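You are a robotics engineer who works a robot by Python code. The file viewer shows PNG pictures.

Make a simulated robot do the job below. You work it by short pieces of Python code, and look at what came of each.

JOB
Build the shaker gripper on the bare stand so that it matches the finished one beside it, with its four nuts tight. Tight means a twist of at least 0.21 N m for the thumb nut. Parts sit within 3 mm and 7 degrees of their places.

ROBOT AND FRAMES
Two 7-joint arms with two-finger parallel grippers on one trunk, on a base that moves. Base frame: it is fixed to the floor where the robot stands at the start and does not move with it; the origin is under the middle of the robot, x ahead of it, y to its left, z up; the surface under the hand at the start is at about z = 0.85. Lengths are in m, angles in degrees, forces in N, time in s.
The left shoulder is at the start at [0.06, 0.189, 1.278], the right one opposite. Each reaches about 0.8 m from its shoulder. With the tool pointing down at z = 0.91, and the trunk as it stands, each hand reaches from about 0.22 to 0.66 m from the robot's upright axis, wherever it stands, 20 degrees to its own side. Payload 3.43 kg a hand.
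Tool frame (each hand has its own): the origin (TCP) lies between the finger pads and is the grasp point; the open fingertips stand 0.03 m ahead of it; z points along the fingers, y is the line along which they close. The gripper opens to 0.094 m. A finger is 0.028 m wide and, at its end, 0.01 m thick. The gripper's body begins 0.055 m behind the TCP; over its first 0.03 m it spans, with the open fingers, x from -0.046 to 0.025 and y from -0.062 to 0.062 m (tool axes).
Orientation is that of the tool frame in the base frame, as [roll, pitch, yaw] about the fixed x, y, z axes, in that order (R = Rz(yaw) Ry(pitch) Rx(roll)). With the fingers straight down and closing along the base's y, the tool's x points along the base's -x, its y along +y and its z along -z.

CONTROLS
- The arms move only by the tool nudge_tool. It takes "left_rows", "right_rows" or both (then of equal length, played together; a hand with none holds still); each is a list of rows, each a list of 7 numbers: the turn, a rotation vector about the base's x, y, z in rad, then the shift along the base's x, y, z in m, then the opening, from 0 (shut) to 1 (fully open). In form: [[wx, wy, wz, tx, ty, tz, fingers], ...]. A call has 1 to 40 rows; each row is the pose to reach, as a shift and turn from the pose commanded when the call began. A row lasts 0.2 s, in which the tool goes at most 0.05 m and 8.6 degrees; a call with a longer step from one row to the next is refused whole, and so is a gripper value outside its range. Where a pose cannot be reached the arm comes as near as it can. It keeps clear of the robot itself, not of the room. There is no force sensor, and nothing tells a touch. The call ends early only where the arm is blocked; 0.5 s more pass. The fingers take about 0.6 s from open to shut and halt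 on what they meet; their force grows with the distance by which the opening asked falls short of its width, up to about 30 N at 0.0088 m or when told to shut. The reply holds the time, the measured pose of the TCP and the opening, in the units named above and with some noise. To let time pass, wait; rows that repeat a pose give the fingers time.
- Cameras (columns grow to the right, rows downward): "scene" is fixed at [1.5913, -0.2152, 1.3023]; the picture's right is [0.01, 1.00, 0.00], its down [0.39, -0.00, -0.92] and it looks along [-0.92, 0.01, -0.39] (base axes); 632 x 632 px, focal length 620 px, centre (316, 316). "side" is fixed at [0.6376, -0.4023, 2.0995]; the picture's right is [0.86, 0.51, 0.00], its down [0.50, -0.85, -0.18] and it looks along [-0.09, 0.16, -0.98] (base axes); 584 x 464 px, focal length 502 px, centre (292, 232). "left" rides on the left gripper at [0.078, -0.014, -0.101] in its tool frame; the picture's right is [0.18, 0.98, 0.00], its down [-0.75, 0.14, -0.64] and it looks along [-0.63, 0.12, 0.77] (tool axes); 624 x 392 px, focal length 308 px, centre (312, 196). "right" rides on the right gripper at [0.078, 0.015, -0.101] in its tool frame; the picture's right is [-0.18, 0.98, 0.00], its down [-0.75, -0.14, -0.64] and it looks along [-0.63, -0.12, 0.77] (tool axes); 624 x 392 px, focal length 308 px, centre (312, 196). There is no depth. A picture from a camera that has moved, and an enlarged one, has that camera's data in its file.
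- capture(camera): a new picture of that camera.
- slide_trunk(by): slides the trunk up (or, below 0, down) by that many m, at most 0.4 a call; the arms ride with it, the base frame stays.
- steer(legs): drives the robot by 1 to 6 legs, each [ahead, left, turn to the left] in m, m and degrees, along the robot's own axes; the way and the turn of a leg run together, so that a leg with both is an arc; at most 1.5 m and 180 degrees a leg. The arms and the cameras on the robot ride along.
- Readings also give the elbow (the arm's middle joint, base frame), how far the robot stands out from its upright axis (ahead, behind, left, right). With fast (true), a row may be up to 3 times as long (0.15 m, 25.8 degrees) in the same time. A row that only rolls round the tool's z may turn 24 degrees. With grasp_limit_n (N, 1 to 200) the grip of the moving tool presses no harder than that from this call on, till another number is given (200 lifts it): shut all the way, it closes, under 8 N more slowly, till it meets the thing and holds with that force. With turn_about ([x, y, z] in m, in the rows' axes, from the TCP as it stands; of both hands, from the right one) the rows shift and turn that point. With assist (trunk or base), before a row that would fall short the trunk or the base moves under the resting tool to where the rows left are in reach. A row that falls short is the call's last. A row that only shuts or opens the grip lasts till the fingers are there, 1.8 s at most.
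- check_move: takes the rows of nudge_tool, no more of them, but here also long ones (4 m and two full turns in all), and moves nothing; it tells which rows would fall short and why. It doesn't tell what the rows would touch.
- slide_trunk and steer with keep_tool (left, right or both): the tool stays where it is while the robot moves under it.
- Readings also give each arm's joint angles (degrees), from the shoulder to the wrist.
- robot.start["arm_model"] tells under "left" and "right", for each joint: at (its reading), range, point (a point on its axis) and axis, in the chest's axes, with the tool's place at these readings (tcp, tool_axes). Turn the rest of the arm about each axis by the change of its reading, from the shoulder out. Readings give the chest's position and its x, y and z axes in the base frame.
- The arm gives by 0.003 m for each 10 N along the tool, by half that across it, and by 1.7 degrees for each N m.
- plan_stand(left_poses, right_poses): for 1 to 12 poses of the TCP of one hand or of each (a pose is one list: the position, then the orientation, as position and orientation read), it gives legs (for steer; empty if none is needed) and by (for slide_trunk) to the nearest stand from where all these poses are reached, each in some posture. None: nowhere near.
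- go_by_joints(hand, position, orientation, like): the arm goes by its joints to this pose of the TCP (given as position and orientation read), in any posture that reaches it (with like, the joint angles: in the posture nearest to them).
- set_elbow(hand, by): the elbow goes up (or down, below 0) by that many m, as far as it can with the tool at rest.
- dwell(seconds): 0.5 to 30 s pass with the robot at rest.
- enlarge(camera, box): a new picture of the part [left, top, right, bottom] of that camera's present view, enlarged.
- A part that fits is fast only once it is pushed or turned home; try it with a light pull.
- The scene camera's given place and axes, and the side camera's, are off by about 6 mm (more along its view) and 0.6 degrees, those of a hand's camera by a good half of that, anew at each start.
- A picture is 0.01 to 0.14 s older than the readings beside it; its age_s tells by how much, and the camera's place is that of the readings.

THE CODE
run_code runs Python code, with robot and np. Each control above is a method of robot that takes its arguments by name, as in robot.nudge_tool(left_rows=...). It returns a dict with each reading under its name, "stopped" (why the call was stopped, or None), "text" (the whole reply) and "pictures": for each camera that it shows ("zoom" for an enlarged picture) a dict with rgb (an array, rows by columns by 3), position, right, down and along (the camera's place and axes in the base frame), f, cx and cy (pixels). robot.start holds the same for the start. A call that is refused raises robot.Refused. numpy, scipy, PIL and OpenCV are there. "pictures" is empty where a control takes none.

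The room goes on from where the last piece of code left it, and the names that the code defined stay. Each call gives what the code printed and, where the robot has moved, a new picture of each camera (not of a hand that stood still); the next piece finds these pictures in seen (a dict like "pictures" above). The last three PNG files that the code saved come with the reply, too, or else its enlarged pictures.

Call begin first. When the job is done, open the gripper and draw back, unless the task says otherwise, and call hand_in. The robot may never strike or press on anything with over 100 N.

Request:
begin()

```text
The code runs in /workdir/runs/start0.
time: 0.0
left_position: [0.3962, 0.1209, 1.0682]
left_orientation: [-179.9, 0.1, 180.0]
left_finger_gap: 0.094
left_joint angles: [-11.2, 20.8, 27.5, 107.6, 0.2, 24.0, 11.0]
left_elbow: [0.2547, 0.1504, 1.5066]
right_position: [0.3981, -0.5043, 1.0632]
right_orientation: [179.9, -0.2, -180.0]
right_finger_gap: 0.0941
right_joint angles: [43.0, 46.7, 5.1, 88.9, 0.0, 39.2, -43.0]
right_elbow: [0.2464, -0.3673, 1.4612]
trunk travel left (down, up): [-0.85, 0.14]
robot x, y, heading: [-0.0005, 0.0008, -0.3]
stands out: [0.453, 0.23, 0.264, 0.566]
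chest position: [0.0012, -0.0017, 1.2771]
chest axes: [[1.0, 0.0, -0.0016], [0.0, 1.0, 0.0012], [0.0016, -0.0012, 1.0]]
at 0 s; pictures: scene, right, left, side
```

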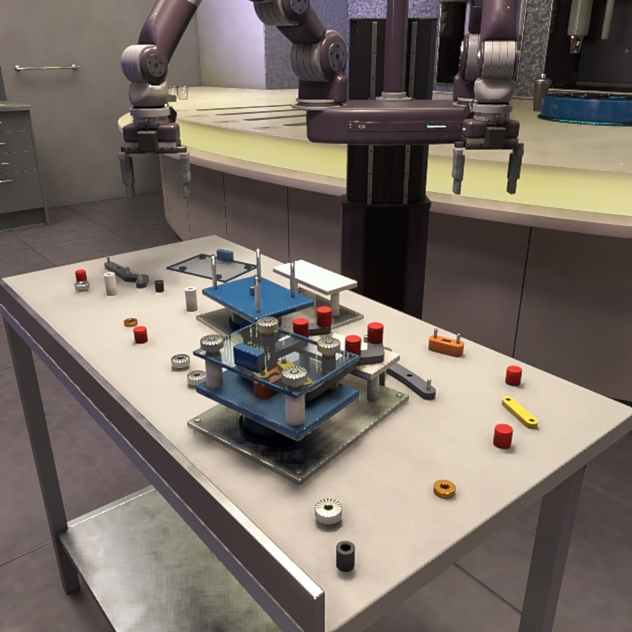

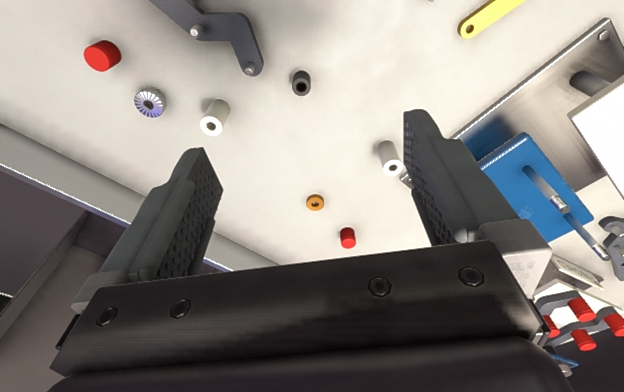

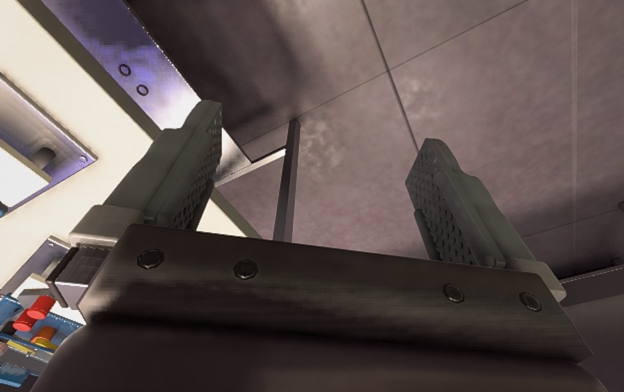

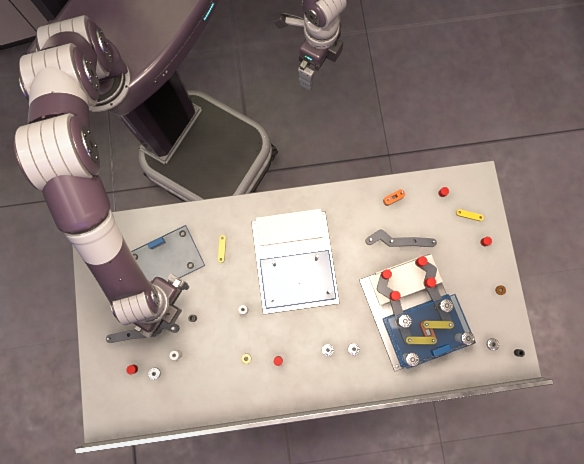

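```python
from PIL import Image
import os
print(robot.start.keys())
print(robot.start['arm_model'])
for k,v in robot.start['pictures'].items():
    print(k,{a:(b if a!='rgb' else b.shape) for a,b in v.items()})
r=robot.enlarge(camera='side',box=[350,240,500,390]); Image.fromarray(r['pictures']['zoom']['rgb']).save('a.png'); print(r['text'])
r=robot.enlarge(camera='scene',box=[180,290,420,490]); Image.fromarray(r['pictures']['zoom']['rgb']).save('b.png')
r=robot.enlarge(camera='scene',box=[160,230,380,360]); Image.fromarray(r['pictures']['zoom']['rgb']).save('c.png')
print({a:(b if a!='rgb' else b.shape) for a,b in r['pictures']['zoom'].items()})
```

```text
dict_keys(['stopped', 'text', 'time', 'left_position', 'left_orientation', 'left_finger_gap', 'left_joint angles', 'left_elbow', 'right_position', 'right_orientation', 'right_finger_gap', 'right_joint angles', 'right_elbow', 'trunk travel left (down, up)', 'robot x, y, heading', 'stands out', 'chest position', 'chest axes', 'pictures', 'arm_model'])
{'left': {'at': [-11.22, 20.82, 27.48, 107.62, 0.2, 23.99, 11.02], 'range': [[-129.0, 129.0], [-18.0, 155.0], [-26.0, 95.0], [2.0, 147.0], [-164.0, 164.0], [-115.0, 55.0], [-172.0, 172.0]], 'point': [[0.0581, 0.1902, -0.0997], [0.0579, 0.1904, 0.0003], [0.1131, 0.1795, 0.1488], [0.2518, 0.1521, 0.2287], [0.3176, 0.139, 0.164], [0.3915, 0.1242, -0.0038], [0.3917, 0.124, -0.0738]], 'axis': [[-0.0016, 0.0012, 1.0], [0.1947, 0.9809, -0.0009], [0.1947, 0.9809, -0.0009], [0.1947, 0.9809, -0.0009], [-0.4016, 0.0805, 0.9123], [0.1915, 0.9815, -0.0023], [-0.0029, 0.0029, 1.0]], 'slides': [False, False, False, False, False, False, False], 'tcp': [0.3921, 0.1236, -0.2088], 'tool_axes': [[-1.0, 0.0004, -0.0029], [0.0004, 1.0, -0.0029], [0.0029, -0.0029, -1.0]]}, 'right': {'at': [43.01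, 46.73, 5.08, 88.94, 0.02, 39.21, -43.03], 'range': [[-129.0, 129.0], [-18.0, 155.0], [-26.0, 95.0], [2.0, 147.0], [-164.0, 164.0], [-115.0, 55.0], [-172.0, 172.0]], 'point': [[0.0581, -0.1874, -0.0993], [0.0579, -0.1873, 0.0007], [0.1423, -0.266, 0.1098], [0.2491, -0.3657, 0.181], [0.3088, -0.4214, 0.136], [0.3941, -0.501, -0.0062], [0.3943, -0.5011, -0.0762]], 'axis': [[0.0016, -0.0012, -1.0], [0.6822, 0.7312, 0.0002], [0.6822, 0.7312, 0.0002], [0.6822, 0.7312, 0.0002], [0.4638, -0.4325, -0.7732], [0.6824, 0.731, 0.0004], [0.0022, -0.0014, -1.0]], 'slides': [False, False, False, False, False, False, False], 'tcp': [0.3946, -0.5013, -0.2112], 'tool_axes': [[-1.0, 0.0, -0.0022], [0.0, 1.0, -0.0014], [0.0022, -0.0014, -1.0]]}}
scene {'position': array([ 1.5913, -0.2152,  1.3023]), 'right': array([0.0079, 1.    , 0.    ]), 'down': array([ 0.3916, -0.0031, -0.9201]), 'along': array([-0.9201,  0.0073, -0.3916]), 'f': 620.1, 'cx': 316.0, 'cy': 316.0, 'age_s': 0.049, 'rgb': (632, 632, 3)}
right {'position': array([ 0.3196, -0.4899,  1.1636]), 'right': array([1.841e-01, 9.829e-01, 8.000e-04]), 'down': array([ 0.7545, -0.1419,  0.6408]), 'along': array([ 0.6299, -0.1174, -0.7678]), 'f': 307.5, 'cx': 312.0, 'cy': 196.0, 'age_s': 0.031, 'rgb': (392, 624, 3)}
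left {'position': array([0.3179, 0.1048, 1.1683]), 'right': array([-0.1838,  0.983 ,  0.0012]), 'down': array([0.7547, 0.1404, 0.6408]), 'along': array([ 0.6298,  0.1187, -0.7677]), 'f': 307.5, 'cx': 312.0, 'cy': 196.0, 'age_s': 0.035, 'rgb': (392, 624, 3)}
side {'position': array([ 0.6376, -0.4023,  2.0995]), 'right': array([0.8616, 0.5076, 0.    ]), 'down': array([ 0.4991, -0.847 , -0.1833]), 'along': array([-0.093 ,  0.1579, -0.9831]), 'f': 502.5, 'cx': 292.0, 'cy': 232.0, 'age_s': 0.041, 'rgb': (464, 584, 3)}
3.09 times; it has an f, cx and cy of its own
{'position': array([ 1.5913, -0.2152,  1.3023]), 'right': array([0.0079, 1.    , 0.    ]), 'down': array([ 0.3916, -0.0031, -0.9201]), 'along': array([-0.9201,  0.0073, -0.3916]), 'f': 1781.2, 'cx': 448.1, 'cy': 376.3, 'age_s': 0.049, 'rgb': (632, 632, 3)}
at 0 s; pictures: a.png, b.png, c.png
```

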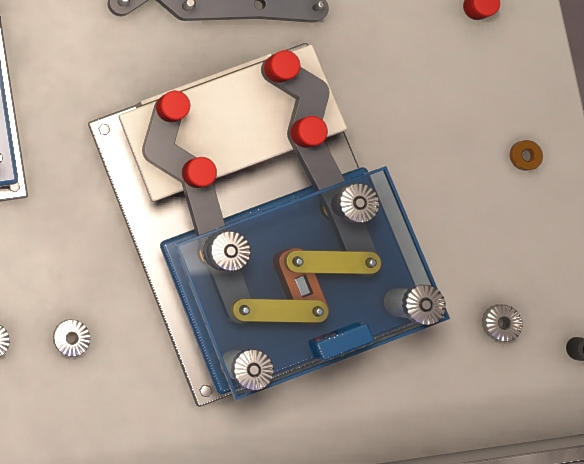

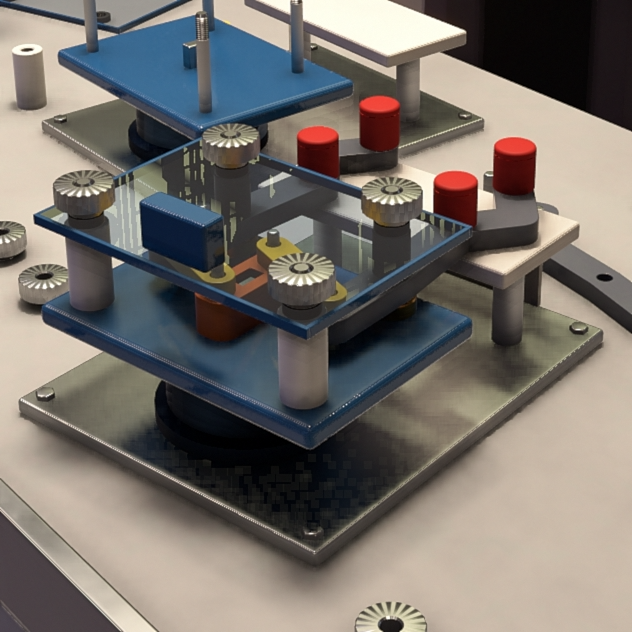

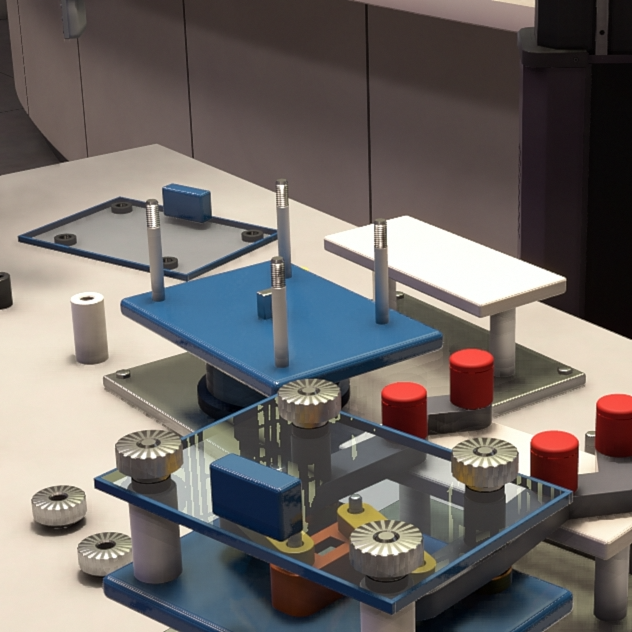

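```python
def zoom(cam,box,name):
    r=robot.enlarge(camera=cam,box=box); p=r['pictures']['zoom']; Image.fromarray(p['rgb']).save(name); return p
Z={}
Z['a']=zoom('side',[90,210,250,400],'a.png')
Z['b']=zoom('side',[230,195,380,375],'b.png')
Z['c']=zoom('side',[350,170,540,320],'c.png')
```

```text
at 0 s; pictures: a.png, b.png, c.png
```

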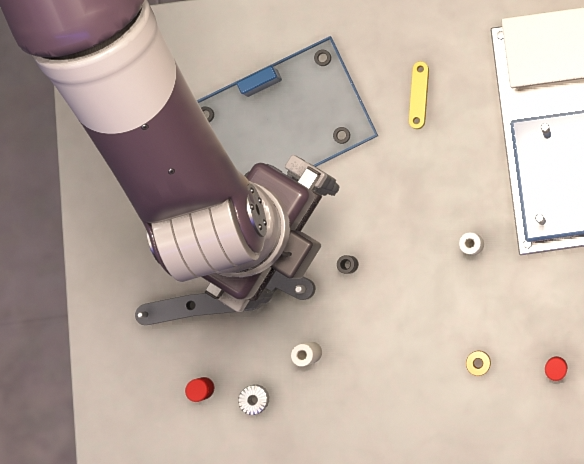

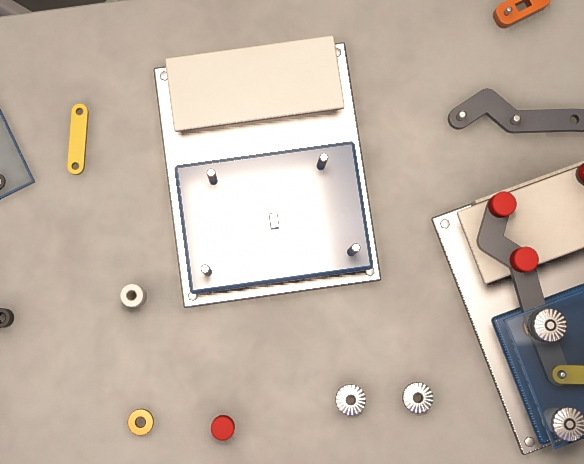

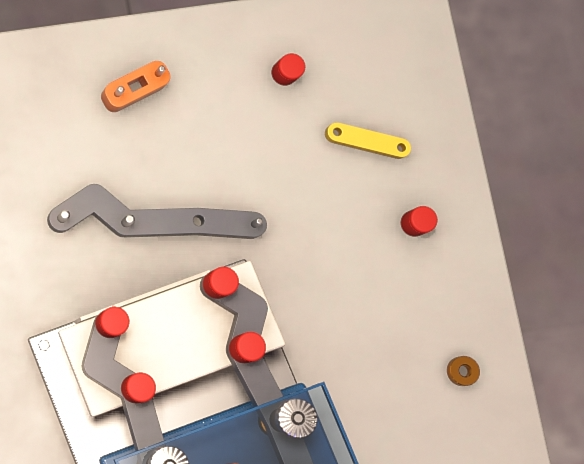

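```python
import time, cv2
from scipy.spatial.transform import Rotation as Rot
np.set_printoptions(precision=4,suppress=True,linewidth=150)
def ray(p,u,v):
    d=np.array(p['along'])+np.array(p['right'])*(u-p['cx'])/p['f']+np.array(p['down'])*(v-p['cy'])/p['f']
    return np.array(p['position']),d/np.linalg.norm(d)
def onz(p,u,v,z):
    o,d=ray(p,u,v); return o+d*(z-o[2])/d[2]
def proj(p,X):
    X=np.asarray(X,float)-p['position']; z=X@p['along']
    return np.stack([p['cx']+p['f']*(X@p['right'])/z,p['cy']+p['f']*(X@p['down'])/z],-1)
def tri(obs):
    A=np.zeros((3,3));b=np.zeros(3)
    for p,u,v in obs:
        o,d=ray(p,u,v);M=np.eye(3)-np.outer(d,d);A+=M;b+=M@o
    X=np.linalg.solve(A,b)
    return X,[np.round(proj(p,X)-[u,v],1) for p,u,v in obs]
S0=robot.start['pictures']
sd=S0['side']; sc=S0['scene']
for n,uv in dict(c1=(493,162),c2=(539,378),c3=(85,445),c4=(75,215),stand=(296,262),done=(420,315),cover=(165,255),link1=(222,249),link2=(470,214),crank=(394,197),jaw1=(402,240),jaw2=(140,333),red1=(444,191),red2=(486,241),red3=(278,361),red4=(131,369),wash1=(500,290),wash2=(246,358),nut1=(493,344),nut2=(354,349),nut3=(328,350),nut4=(154,373),blk1=(519,352),blk2=(193,318),wh1=(243,310),wh2=(174,355)).items():
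    print(n,onz(sd,*uv,0.85))
print(tri([(sd,500,290),(sc,444,488)]))
print(tri([(sd,246,358),(sc,130,322)]))
print(tri([(sd,493,162),(sc,640,410)]))
print(tri([(sd,246,358),(S0['right'],315,202)]))
```

```text
c1 [0.8752 0.2226 0.85  ]
c2 [ 1.2109 -0.2078  0.85  ]
c3 [ 0.3592 -0.8855  0.85  ]
c4 [ 0.0212 -0.4441  0.85  ]
stand [ 0.5668 -0.2623  0.85  ]
done [ 0.8952 -0.2207  0.85  ]
cover [ 0.2748 -0.4138  0.85  ]
link1 [ 0.3899 -0.3284  0.85  ]
link2 [0.8862 0.0686 0.85  ]
crank [0.6983 0.0097 0.85  ]
jaw1 [ 0.7688 -0.0785  0.85  ]
jaw2 [ 0.3273 -0.6055  0.85  ]
red1 [0.8014 0.0888 0.85  ]
red2 [0.9525 0.0267 0.85  ]
red3 [ 0.6511 -0.4917  0.85  ]
red4 [ 0.3558 -0.6873  0.85  ]
wash1 [ 1.0373 -0.0661  0.85  ]
wash2 [ 0.5809 -0.5249  0.85  ]
nut1 [ 1.0804 -0.1922  0.85  ]
nut2 [ 0.7954 -0.3739  0.85  ]
nut3 [ 0.7422 -0.4079  0.85  ]
nut4 [ 0.4086 -0.667   0.85  ]
blk1 [ 1.1431 -0.1773  0.85  ]
blk2 [ 0.4192 -0.5095  0.85  ]
wh1 [ 0.5146 -0.4308  0.85  ]
wh2 [ 0.4271 -0.6073  0.85  ]
(array([ 1.0347, -0.0686,  0.8579]), [array([-0.1,  0.2]), array([ 0.4, -0.1])])
(array([ 0.5831, -0.5297,  0.863 ]), [array([-0.7,  2.7]), array([ 3.8, -0.1])])
(array([0.8752, 0.2234, 0.857 ]), [array([ 1.2, -1.1]), array([-3.1,  0.8])])
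(array([ 0.5809, -0.5293,  0.8581]), [array([-1.2,  1.9]), array([ 3.9, -0.7])])
at 0 s; pictures: none, as the robot has not moved
```

```python
Z['a']=zoom('side',[0,0,320,250],'a.png')
for z in (0.1,0.2,0.3):
    print(z,[onz(sd,*uv,z)[:2] for uv in [(272,150),(262,128),(245,198),(140,160),(195,93)]])
Z['b']=zoom('scene',[0,200,632,632],'b.png')
rr=[robot.dwell(seconds=0.5) for i in range(12)]
for k in ['left_position','left_orientation','right_position','right_orientation','robot x, y, heading','left_joint angles','left_finger_gap','chest position']:
    a=np.array([r[k] for r in rr]); 
    if 'orient' in k: a=(a+90)%360-90
    print(k,a.mean(0),a.std(0)*1000)
print(rr[-1])
```

```text
0.1 [array([0.1997, 0.1765]), array([0.1135, 0.2385]), array([ 0.2105, -0.0568]), array([-0.2508, -0.1396]), array([-0.2146,  0.2286])]
0.2 [array([0.2216, 0.1475]), array([0.1397, 0.2064]), array([ 0.2318, -0.0741]), array([-0.2064, -0.1527]), array([-0.1719,  0.1971])]
0.3 [array([0.2435, 0.1186]), array([0.1659, 0.1744]), array([ 0.2532, -0.0914]), array([-0.1619, -0.1659]), array([-0.1293,  0.1655])]
left_position [0.3963 0.1208 1.0685] [0.     0.     0.0276]
left_orientation [180.1   0.  180. ] [0. 0. 0.]
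right_position [ 0.3982 -0.5044  1.0629] [0.0276 0.0276 0.0276]
right_orientation [179.9  -0.2 180. ] [0. 0. 0.]
robot x, y, heading [-0.0005  0.0008 -0.3   ] [0. 0. 0.]
left_joint angles [-11.3  20.8  27.4 107.6   0.1  24.2  11.2] [0. 0. 0. 0. 0. 0. 0.]
left_finger_gap 0.09400000000000001 1.3877787807814457e-14
chest position [ 0.0012 -0.0017  1.2771] [0.     0.0276 0.    ]
{'stopped': None, 'text': 'time: 6.1\nleft_position: [0.3963, 0.1208, 1.0685]\nleft_orientation: [-179.9, 0.0, 180.0]\nleft_finger_gap: 0.094\nleft_joint angles: [-11.3, 20.8, 27.4, 107.6, 0.1, 24.2, 11.2]\nleft_elbow: [0.2547, 0.1504, 1.5066]\nright_position: [0.3982, -0.5044, 1.0629]\nright_orientation: [179.9, -0.2, -180.0]\nright_finger_gap: 0.0941\nright_joint angles: [43.0, 46.8, 5.1, 88.8, 0.0, 39.3, -43.0]\nright_elbow: [0.2536, -0.369, 1.4577]\ntrunk travel left (down, up): [-0.85, 0.14]\nrobot x, y, heading: [-0.0005, 0.0008, -0.3]\nstands out: [0.453, 0.23, 0.264, 0.566]\nchest position: [0.0012, -0.0017, 1.2771]\nchest axes: [[1.0, 0.0, -0.0016], [0.0, 1.0, 0.0012], [0.0016, -0.0012, 1.0]]', 'time': 6.1, 'left_position': [0.3963, 0.1208, 1.0685], 'left_orientation': [-179.9, 0.0, 180.0], 'left_finger_gap': 0.094, 'left_joint angles': [-11.3, 20.8, 27.4, 107.6, 0.1, 24.2, 11.2], 'left_elbow': [0.2547, 0.1504, 1.5066], 'right_position': [0.3982, -0.5044, 1.0629], 'right_orientation': [179.9, -0.2, -180.0], 'right_finger_gap': 0.0941, 'right_joint angles': [43.0, 46.8, 5.1, 88.8, 0.0, 39.3, -43.0], 'right_elbow': [0.2536, -0.369, 1.4577], 'trunk travel left (down, up)': [-0.85, 0.14], 'robot x, y, heading': [-0.0005, 0.0008, -0.3], 'stands out': [0.453, 0.23, 0.264, 0.566], 'chest position': [0.0012, -0.0017, 1.2771], 'chest axes': [[1.0, 0.0, -0.0016], [0.0, 1.0, 0.0012], [0.0016, -0.0012,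 1.0]], 'pictures': {}}
at 6 s; pictures: scene, side, a.png, b.png
```

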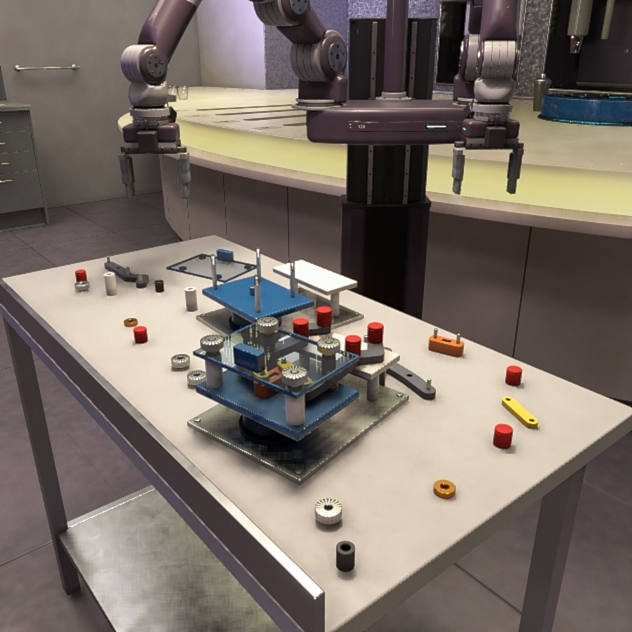

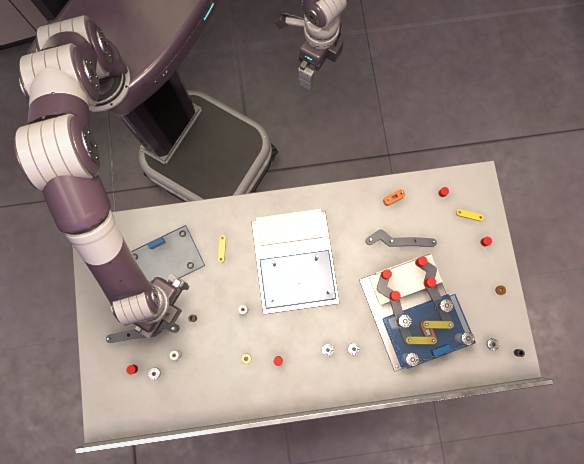

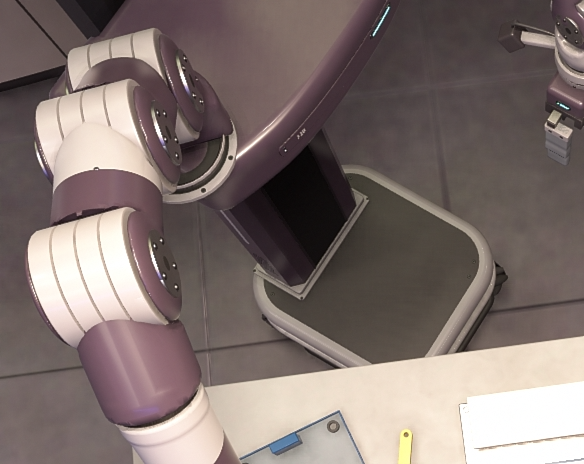

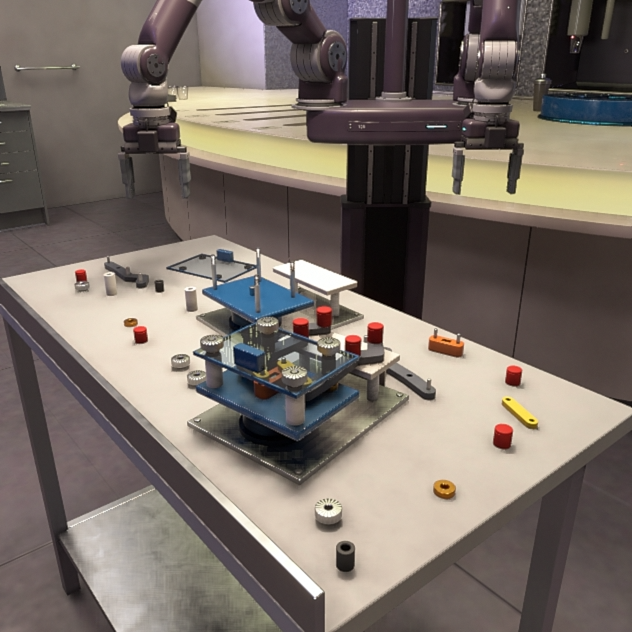

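```python
r=robot.steer(legs=[[0,0,-51.5],[0.06,0.30,0]])
print(r['text'])
```

```text
time: 10.9
left_position: [0.6163, -0.0849, 1.0666]
left_orientation: [180.0, -0.2, 129.3]
left_finger_gap: 0.094
left_joint angles: [-11.2, 20.9, 27.4, 107.5, 0.1, 24.2, 11.1]
left_elbow: [0.5485, 0.044, 1.5065]
right_position: [0.1354, -0.4824, 1.0639]
right_orientation: [179.9, -0.1, 129.3]
right_finger_gap: 0.0941
right_joint angles: [43.0, 46.8, 5.1, 88.9, 0.0, 39.3, -43.0]
right_elbow: [0.1464, -0.2849, 1.4574]
trunk travel left (down, up): [-0.85, 0.14]
robot x, y, heading: [0.2697, 0.1457, -50.8]
stands out: [0.454, 0.243, 0.266, 0.565]
chest position: [0.2728, 0.1423, 1.2775]
chest axes: [[0.633, -0.7742, -0.002], [0.7742, 0.633, 0.0002], [0.0011, -0.0017, 1.0]]
at 11 s; pictures: scene, right, left, side
```

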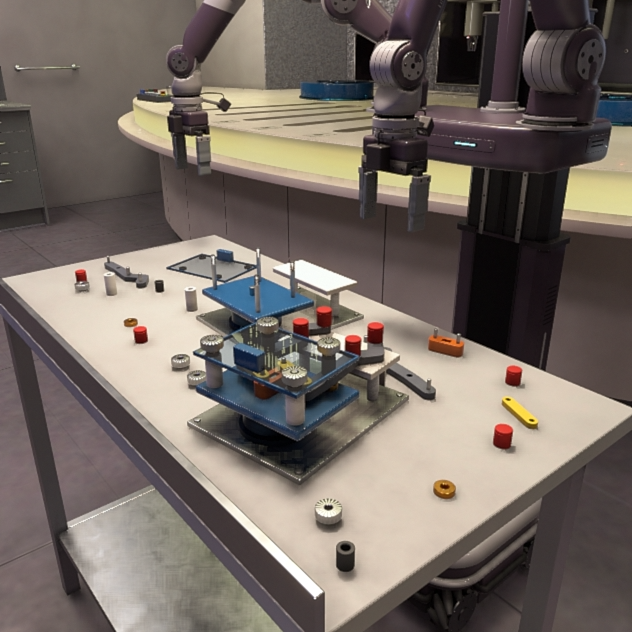

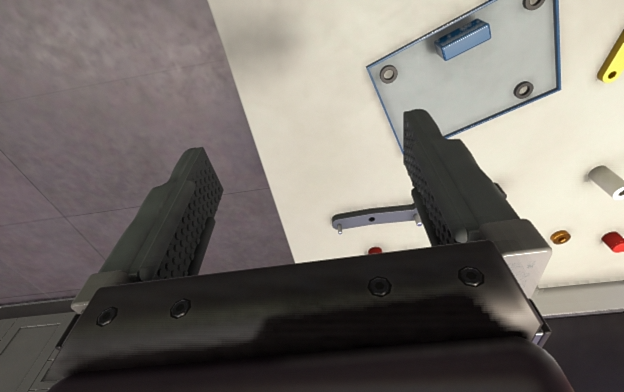

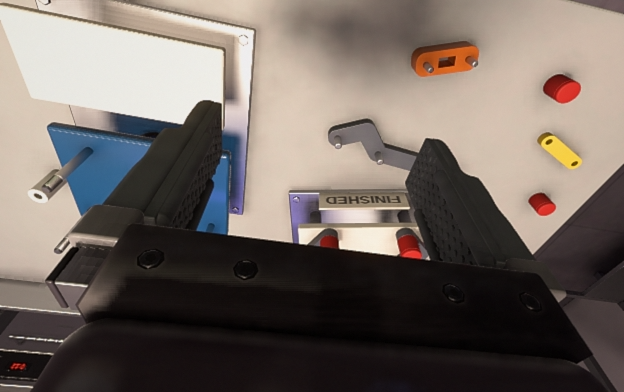

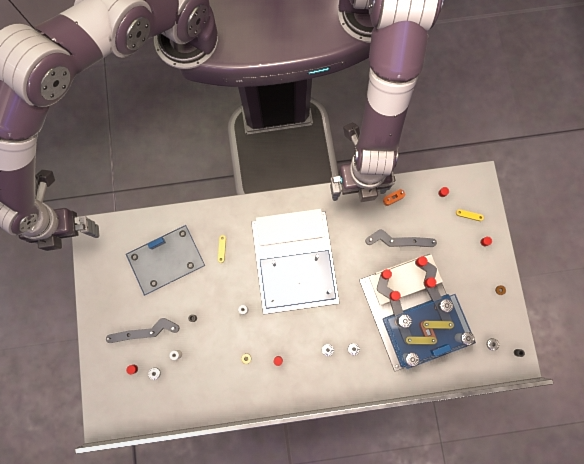

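```python
lib = r'''
import pickle
TH=np.radians(-51.5)
RT=Rot.from_euler('z',TH).as_matrix()   # T -> base
def toT(v): return RT.T@np.asarray(v,float)
def toB(v): return RT@np.asarray(v,float)
def Rz(a): return Rot.from_euler('z',a,degrees=True).as_matrix()
def Ry(a): return Rot.from_euler('y',a,degrees=True).as_matrix()
def Rx(a): return Rot.from_euler('x',a,degrees=True).as_matrix()
RD=np.diag([-1.,1,-1])
def Rtool(psi=0,tilt=0,roll=0):
    # tilt>0: fingers lean forward (away from the camera side)
    return Rz(psi)@Ry(-tilt)@Rx(roll)@RD
def pose_of(r,h):
    return toT(r[h+'_position']), RT.T@Rot.from_euler('xyz',r[h+'_orientation'],degrees=True).as_matrix()
def angs(R):
    a=Rot.from_matrix(R@RD.T).as_euler('ZYX',degrees=True); return np.array([a[0],-a[1],a[2]])
def picT(p):
    q=dict(p)
    for k in ('position','right','down','along'): q[k]=toT(p[k])
    return q
ST={'last':None}
CMD={}; GRIP={'left':1.0,'right':1.0}
def sync(r,hands=('left','right')):
    ST['last']=r
    for h in hands: CMD[h]=pose_of(r,h)
def meas(h): return pose_of(ST['last'],h)
def status(h):
    r=ST['last'];p,R=pose_of(r,h)
    print(h,'t',r['time'],'pos',p,'ang',np.round(angs(R),2),'gap',r[h+'_finger_gap'],'err mm',np.round((p-CMD[h][0])*1000,1),'J',r[h+'_joint angles'])
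def baseT():
    x,y,a=ST['last']['robot x, y, heading']; return np.r_[toT([x,y,0])[:2],a+51.5]
def mkrows(h,wps,step,astep):
    p0,R0=CMD[h]; rows=[]; poses=[]; pp,Rp=p0,R0
    for p,R,g in wps:
        rv=Rot.from_matrix(R@Rp.T).as_rotvec()
        n=max(1,int(np.ceil(max(np.linalg.norm(p-pp)/step,np.degrees(np.linalg.norm(rv))/astep)-1e-9)))
        for i in range(1,n+1):
            poses.append((pp+(p-pp)*i/n,Rot.from_rotvec(rv*i/n).as_matrix()@Rp,g))
        pp,Rp=p,R
    return poses
def torows(h,poses):
    p0,R0=CMD[h]
    return [[float(x) for x in np.r_[toB(Rot.from_matrix(R@R0.T).as_rotvec()),toB(p-p0),g]] for p,R,g in poses]
class Stop(Exception): pass
def play(h,poses,strict=True,**kw):
    while poses:
        k=0
        while k<min(40,len(poses)) and Rot.from_matrix(poses[k][1]@CMD[h][1].T).magnitude()<np.radians(172): k+=1
        ch,poses=poses[:k],poses[k:]
        r=robot.nudge_tool(**{h+'_rows':torows(h,ch)},**kw)
        ST['last']=r; CMD[h]=(ch[-1][0].copy(),ch[-1][1].copy()); GRIP[h]=ch[-1][2]
        if r['stopped']:
            print('STOPPED:',r['stopped']); print(r['text'][:600]); sync(r,[h]); status(h)
            if strict: raise Stop(r['stopped'])
            return r
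    return r
def mv(h,p=None,R=None,g=None,step=0.03,astep=7,d=None,strict=True,**kw):
    p=CMD[h][0].copy() if p is None else np.asarray(p,float)
    if d is not None: p=p+np.asarray(d,float)
    R=CMD[h][1] if R is None else R
    g=GRIP[h] if g is None else g
    return play(h,mkrows(h,[(p,R,g)],step,astep),strict,**kw)
def chk(h,p,R):
    r=robot.check_move(**{h+'_rows':torows(h,[(np.asarray(p,float),R,GRIP[h])])}); return r['text']
def snap(cam,box=None,name=None):
    r=robot.capture(camera=cam) if box is None else robot.enlarge(camera=cam,box=[int(round(b)) for b in box])
    p=picT(r['pictures'][cam if box is None else 'zoom']); p['cam']=cam
    if cam in('left','right'):
        p['tcp'],p['Rt']=meas(cam); p['cmd']=CMD[cam]
    if name: Image.fromarray(p['rgb']).save(name)
    return p
'''
open('lib.py','w').write(lib); exec(lib)
sync(r); status('left'); status('right'); print(baseT())
print(chk('left',[0.62,0.56,1.04],Rtool(0)))
r=robot.capture(camera='left'); print(r.keys(), r['text'])
```

```text
left t 10.9 pos [0.4501 0.4295 1.0666] ang [ 0.8 -0.2  0. ] gap 0.094 err mm [0. 0. 0.] J [-11.2, 20.9, 27.4, 107.5, 0.1, 24.2, 11.1]
right t 10.9 pos [ 0.4618 -0.1943  1.0639] ang [ 0.8 -0.1  0.1] gap 0.0941 err mm [0. 0. 0.] J [43.0, 46.8, 5.1, 88.9, 0.0, 39.3, -43.0]
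[0.0539 0.3018 0.7   ]
every row is in reach
dict_keys(['stopped', 'text', 'taken', 'pictures']) taken
at 11 s; pictures: scene, side
```

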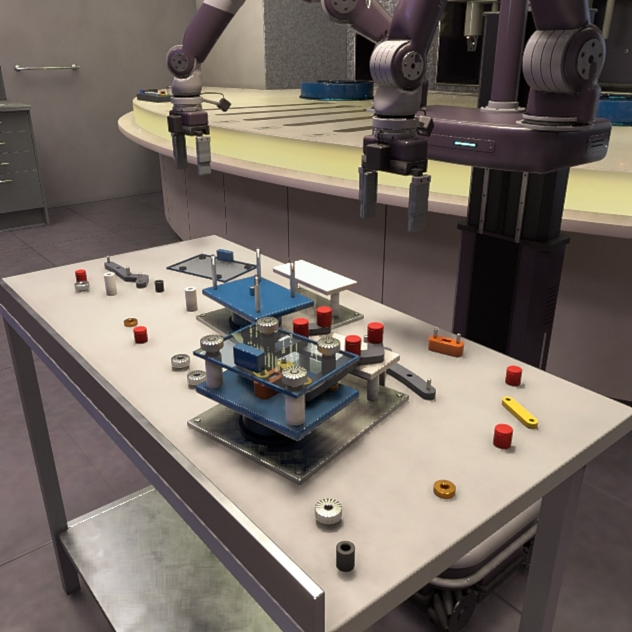

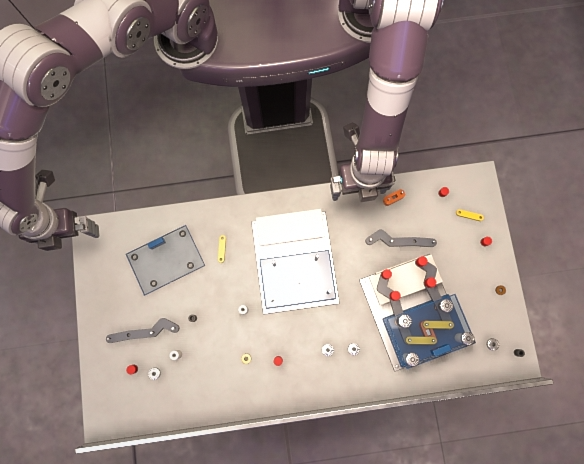

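```python
mv('left',[0.66,0.56,1.04],Rtool(5)); status('left')
V={}
V['f1']=snap('left',[190,70,440,227],'a.png')
print({k:v for k,v in V['f1'].items() if k!='rgb'})
```

```text
left t 14.0 pos [0.6586 0.5613 1.0398] ang [ 5.1  0.3 -0. ] gap 0.094 err mm [-1.4  1.3 -0.2] J [6.6, 63.8, 5.6, 55.2, 0.2, 54.9, -2.4]
{'position': array([0.5827, 0.5395, 1.1397]), 'right': array([-0.2714,  0.9624, -0.0017]), 'down': array([0.7348, 0.2084, 0.6455]), 'along': array([ 0.6217,  0.1739, -0.7638]), 'f': 767.5, 'cx': 304.5, 'cy': 314.6, 'age_s': 0.031, 'cam': 'left', 'tcp': array([0.6586, 0.5613, 1.0398]), 'Rt': array([[-0.996 , -0.0889,  0.0052],
       [-0.0889,  0.996 ,  0.0005],
       [-0.0052, -0.    , -1.    ]]), 'cmd': (array([0.66, 0.56, 1.04]), array([[-0.9962, -0.0872,  0.    ],
       [-0.0872,  0.9962, -0.    ],
       [-0.    ,  0.    , -1.    ]]))}
at 14 s; pictures: scene, left, side, a.png
```

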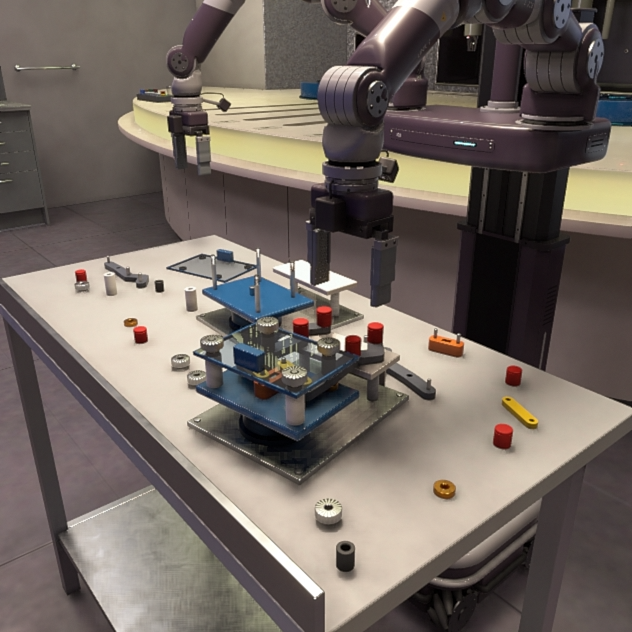

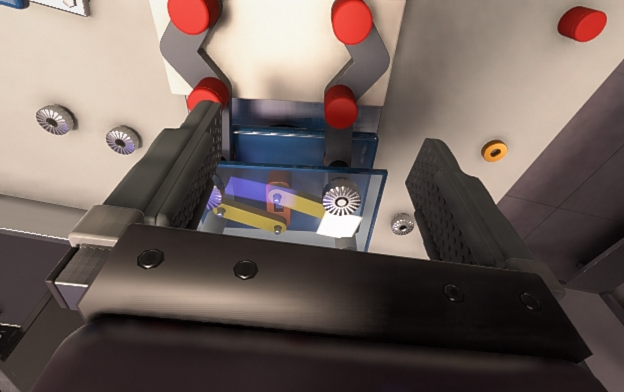

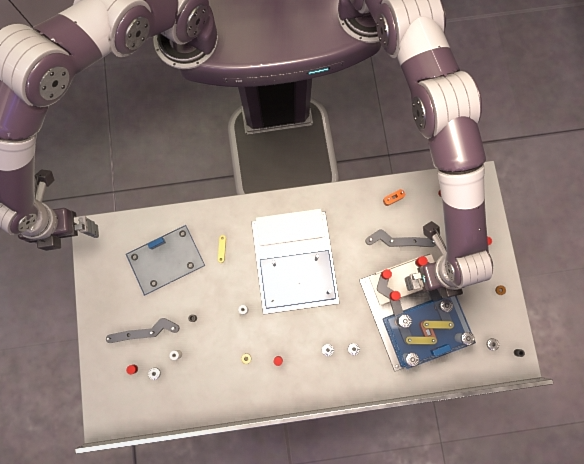

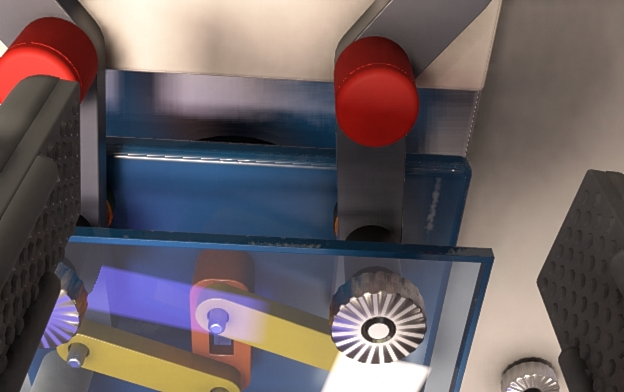

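```python
mv('left',[0.53,0.55,1.04],Rtool(0,35)); mv('left',[0.53,0.55,0.965]); status('left')
V['f2']=snap('left')
c=proj(V['f2'],[0.74,0.565,0.92]);print(c)
V['f2z']=snap('left',[c[0]-95,c[1]-60,c[0]+95,c[1]+60],'a.png')
```

```text
left t 17.6 pos [0.5305 0.5487 0.9655] ang [ 0.2 35.   0. ] gap 0.094 err mm [ 0.5 -1.3  0.5] J [10.5, 3.7, 96.3, 55.9, 147.9, 12.3, -157.6]
[301.3014 202.011 ]
at 18 s; pictures: scene, left, side, a.png
```

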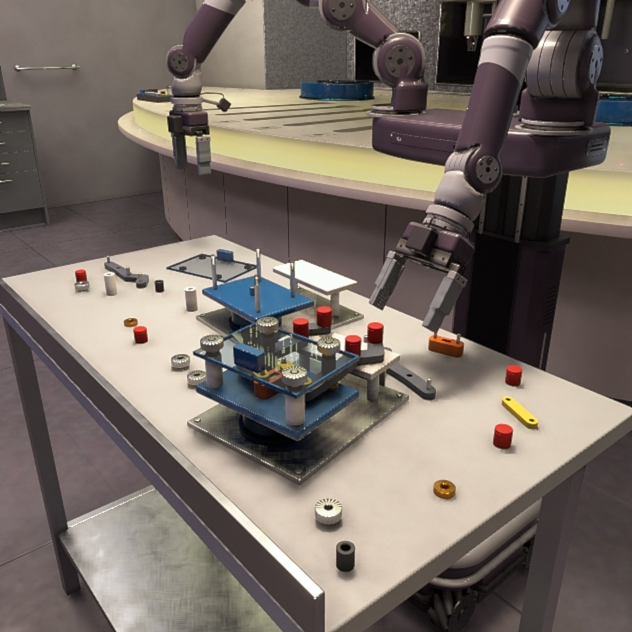

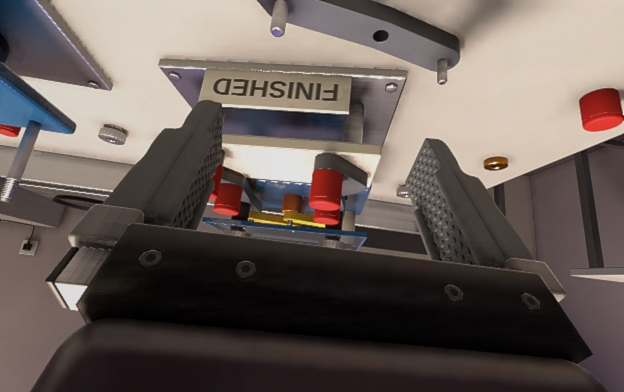

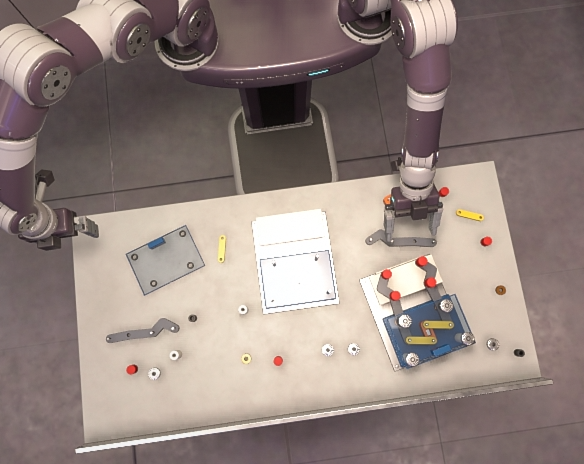

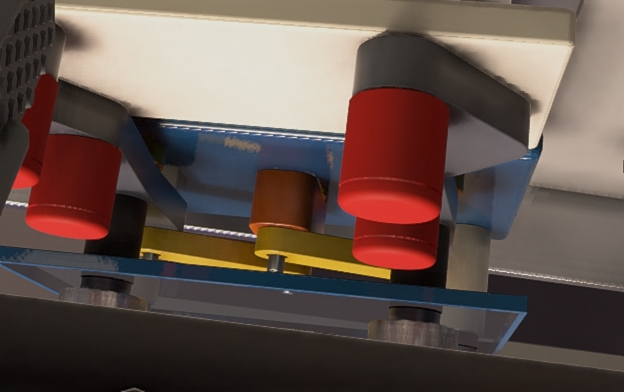

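```python
V['s1']=snap('scene',[270,310,390,430],'a.png')
V['s2']=snap('scene',[185,305,305,425],'b.png')
V['s3']=snap('scene',[160,225,275,325],'c.png')
```

```text
at 18 s; pictures: a.png, b.png, c.png
```

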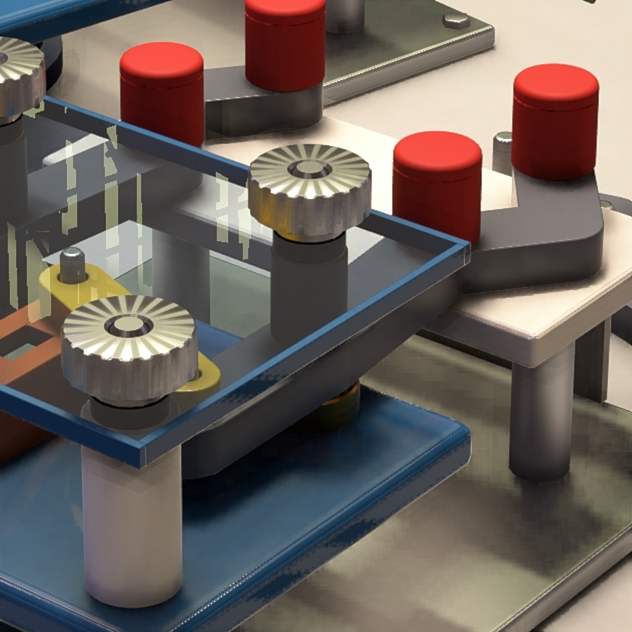

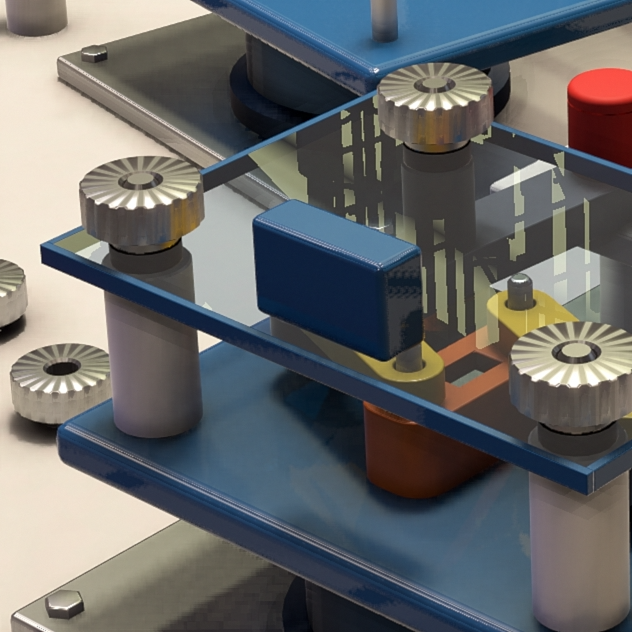

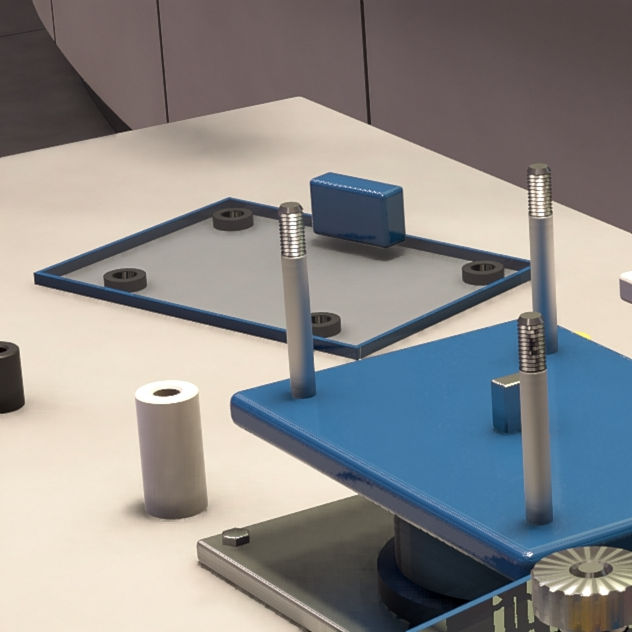

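```python
V['d1']=snap('side',[95,215,245,345],'a.png')
V['d2']=snap('side',[378,288,483,372],'b.png')
V['d3']=snap('scene',[65,245,205,350],'c.png')
```

```text
at 18 s; pictures: a.png, b.png, c.png
```

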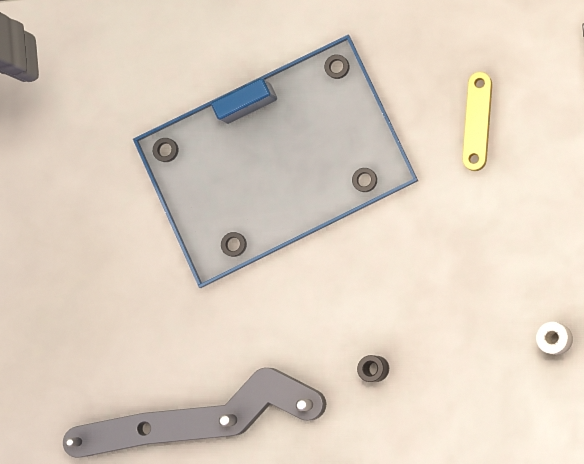

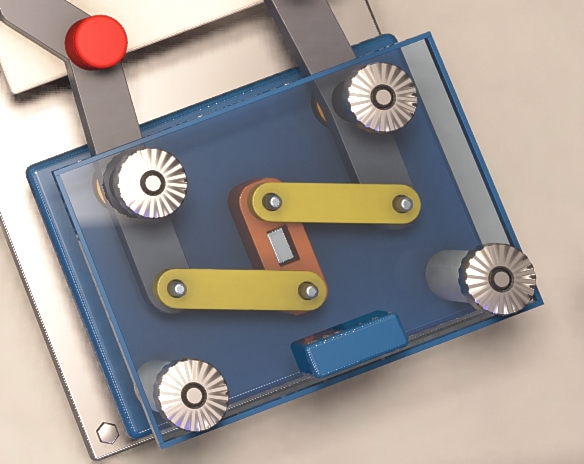

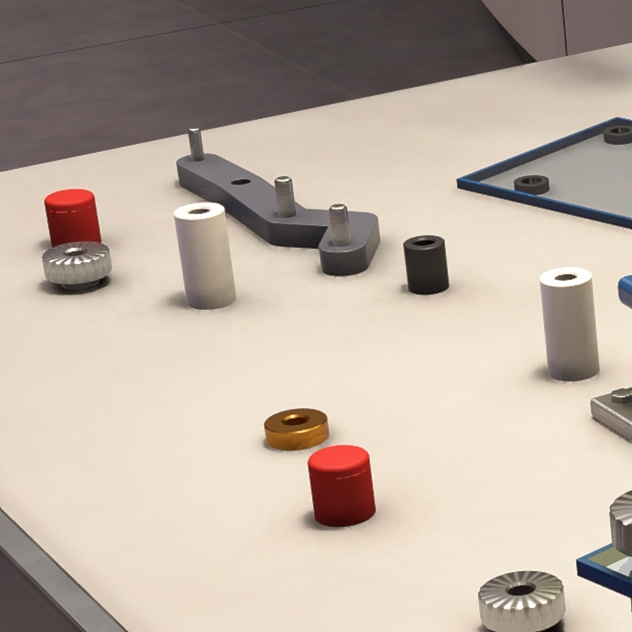

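```python
sdT=picT(sd); scT=picT(sc)
print('corners',[onz(sdT,*uv,0.855)[:2] for uv in [(493,162),(539,378),(85,445),(73,218)]])
for z in (0.1,0.15,0.2,0.25,0.3):
    print(z,[onz(scT,*uv,z)[:2] for uv in [(58,537),(150,487),(105,600)]], 'base',[onz(scT,*uv,z)[:2] for uv in [(440,590),(530,530)]])
print('leg foot',onz(scT,70,592,0))
snap('scene',[380,440,632,632],'a.png')
snap('scene',[0,400,232,632],'b.png')
mv('left',[0.53,0.55,1.08]); status('left')
```

```text
corners [array([0.372 , 0.8213]), array([0.9156, 0.816 ]), array([ 0.9158, -0.2681]), array([ 0.3692, -0.2633])]
0.1 [array([ 0.8797, -0.34  ]), array([ 0.5956, -0.3788]), array([ 0.8616, -0.0569])] base [array([0.2172, 0.4256]), array([-0.1328,  0.4443])]
0.15 [array([ 0.8913, -0.2796]), array([ 0.619 , -0.3168]), array([ 0.874 , -0.0083])] base [array([0.2564, 0.4542]), array([-0.079,  0.472])]
0.2 [array([ 0.9029, -0.2193]), array([ 0.6425, -0.2548]), array([0.8864, 0.0403])] base [array([0.2956, 0.4827]), array([-0.0253,  0.4998])]
0.25 [array([ 0.9145, -0.1589]), array([ 0.6659, -0.1929]), array([0.8987, 0.0889])] base [array([0.3347, 0.5112]), array([0.0284, 0.5275])]
0.3 [array([ 0.9261, -0.0985]), array([ 0.6893, -0.1309]), array([0.9111, 0.1375])] base [array([0.3739, 0.5397]), array([0.0821, 0.5553])]
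leg foot [ 0.8983 -0.2369  0.    ]
left t 18.8 pos [0.528  0.5506 1.0781] ang [ 0.2 35.  -0. ] gap 0.094 err mm [-2.   0.6 -1.9] J [10.7, -6.5, 70.2, 87.6, 131.9, 8.8, -141.4]
at 19 s; pictures: scene, left, side, a.png, b.png
```

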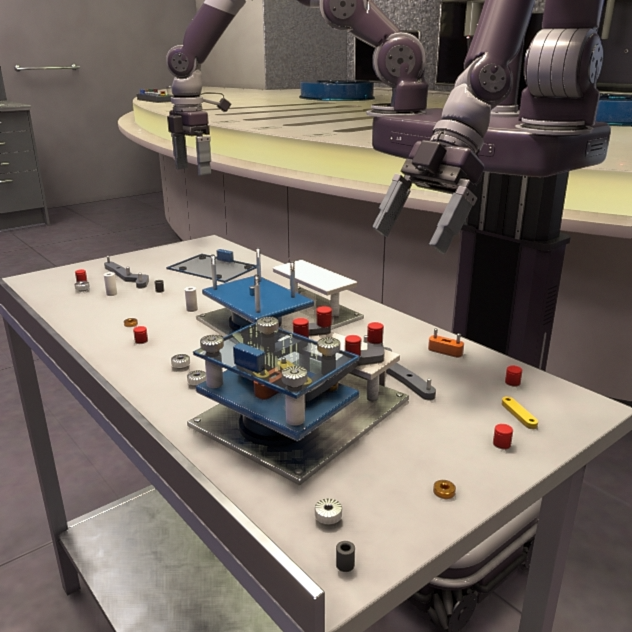

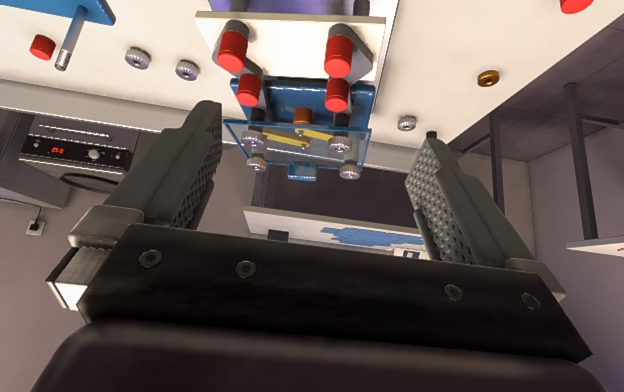

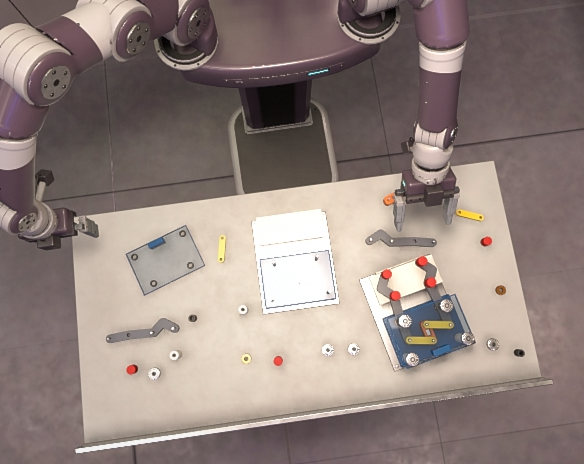

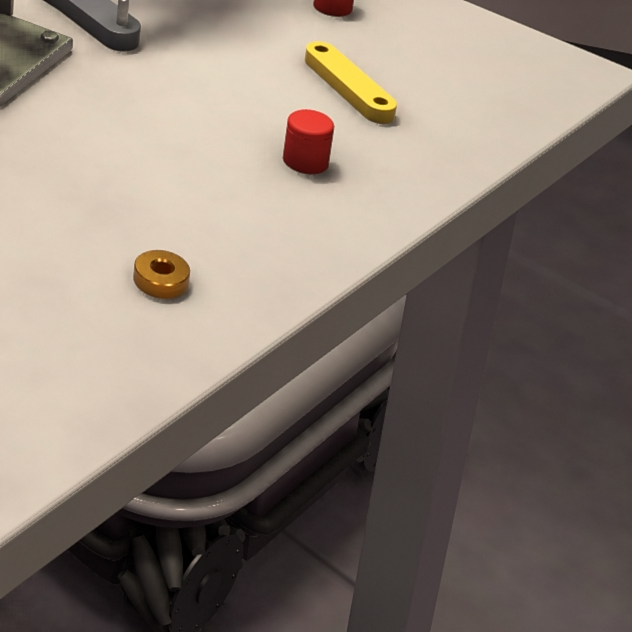

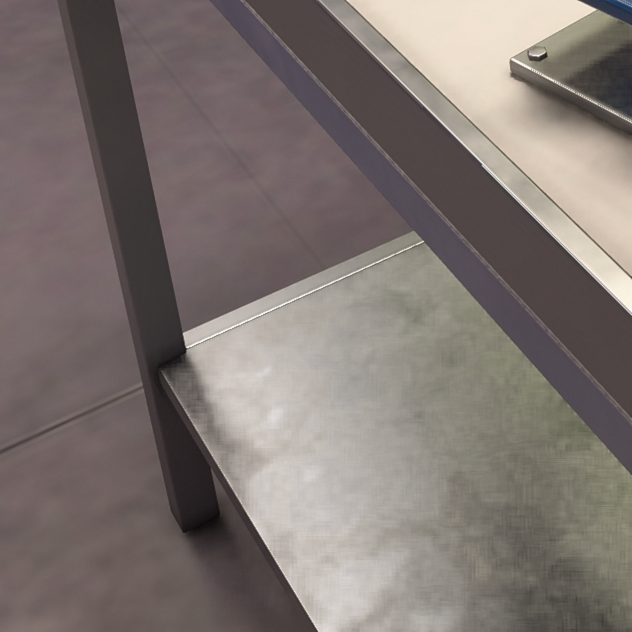

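```python
def gbj(h,p,R,like=None):
    kw=dict(hand=h,position=[float(x) for x in toB(p)],orientation=[float(x) for x in Rot.from_matrix(RT@R).as_euler('xyz',degrees=True)])
    if like is not None: kw['like']=like
    r=robot.go_by_joints(**kw); ST['last']=r; CMD[h]=(np.array(p,float),R.copy())
    if r['stopped']: print('STOPPED',r['stopped']); sync(r,[h])
    return r
gbj('left',[0.50,0.55,1.10],Rtool(0),like=[5,25,25,100,0,30,0]); status('left')
mv('right',[0.33,-0.08,1.06],Rtool(0)); status('right')
p=snap('right'); 
for X in (0.3,0.4,0.5,0.6): print(X,proj(p,[X,-0.05,0.2]))
print(ST['last']['stands out'])
```

```text
left t 21.4 pos [0.5005 0.5491 1.0996] ang [0.2 0.1 0. ] gap 0.094 err mm [ 0.5 -0.9 -0.4] J [8.0, 22.5, 24.8, 96.4, 0.2, 36.1, -8.8]
right t 23.6 pos [ 0.3272 -0.0824  1.0627] ang [ 0.4  0.1 -0.2] gap 0.0941 err mm [-2.8 -2.4  2.7] J [44.0, 21.3, 18.2, 126.4, 0.0, 13.8, -43.5]
0.3 [324.8111 -38.0188]
0.4 [330.4841   7.7224]
0.5 [335.3542  46.99  ]
0.6 [339.5806  81.0675]
[0.494, 0.243, 0.305, 0.45]
at 24 s; pictures: scene, right, left, side
```

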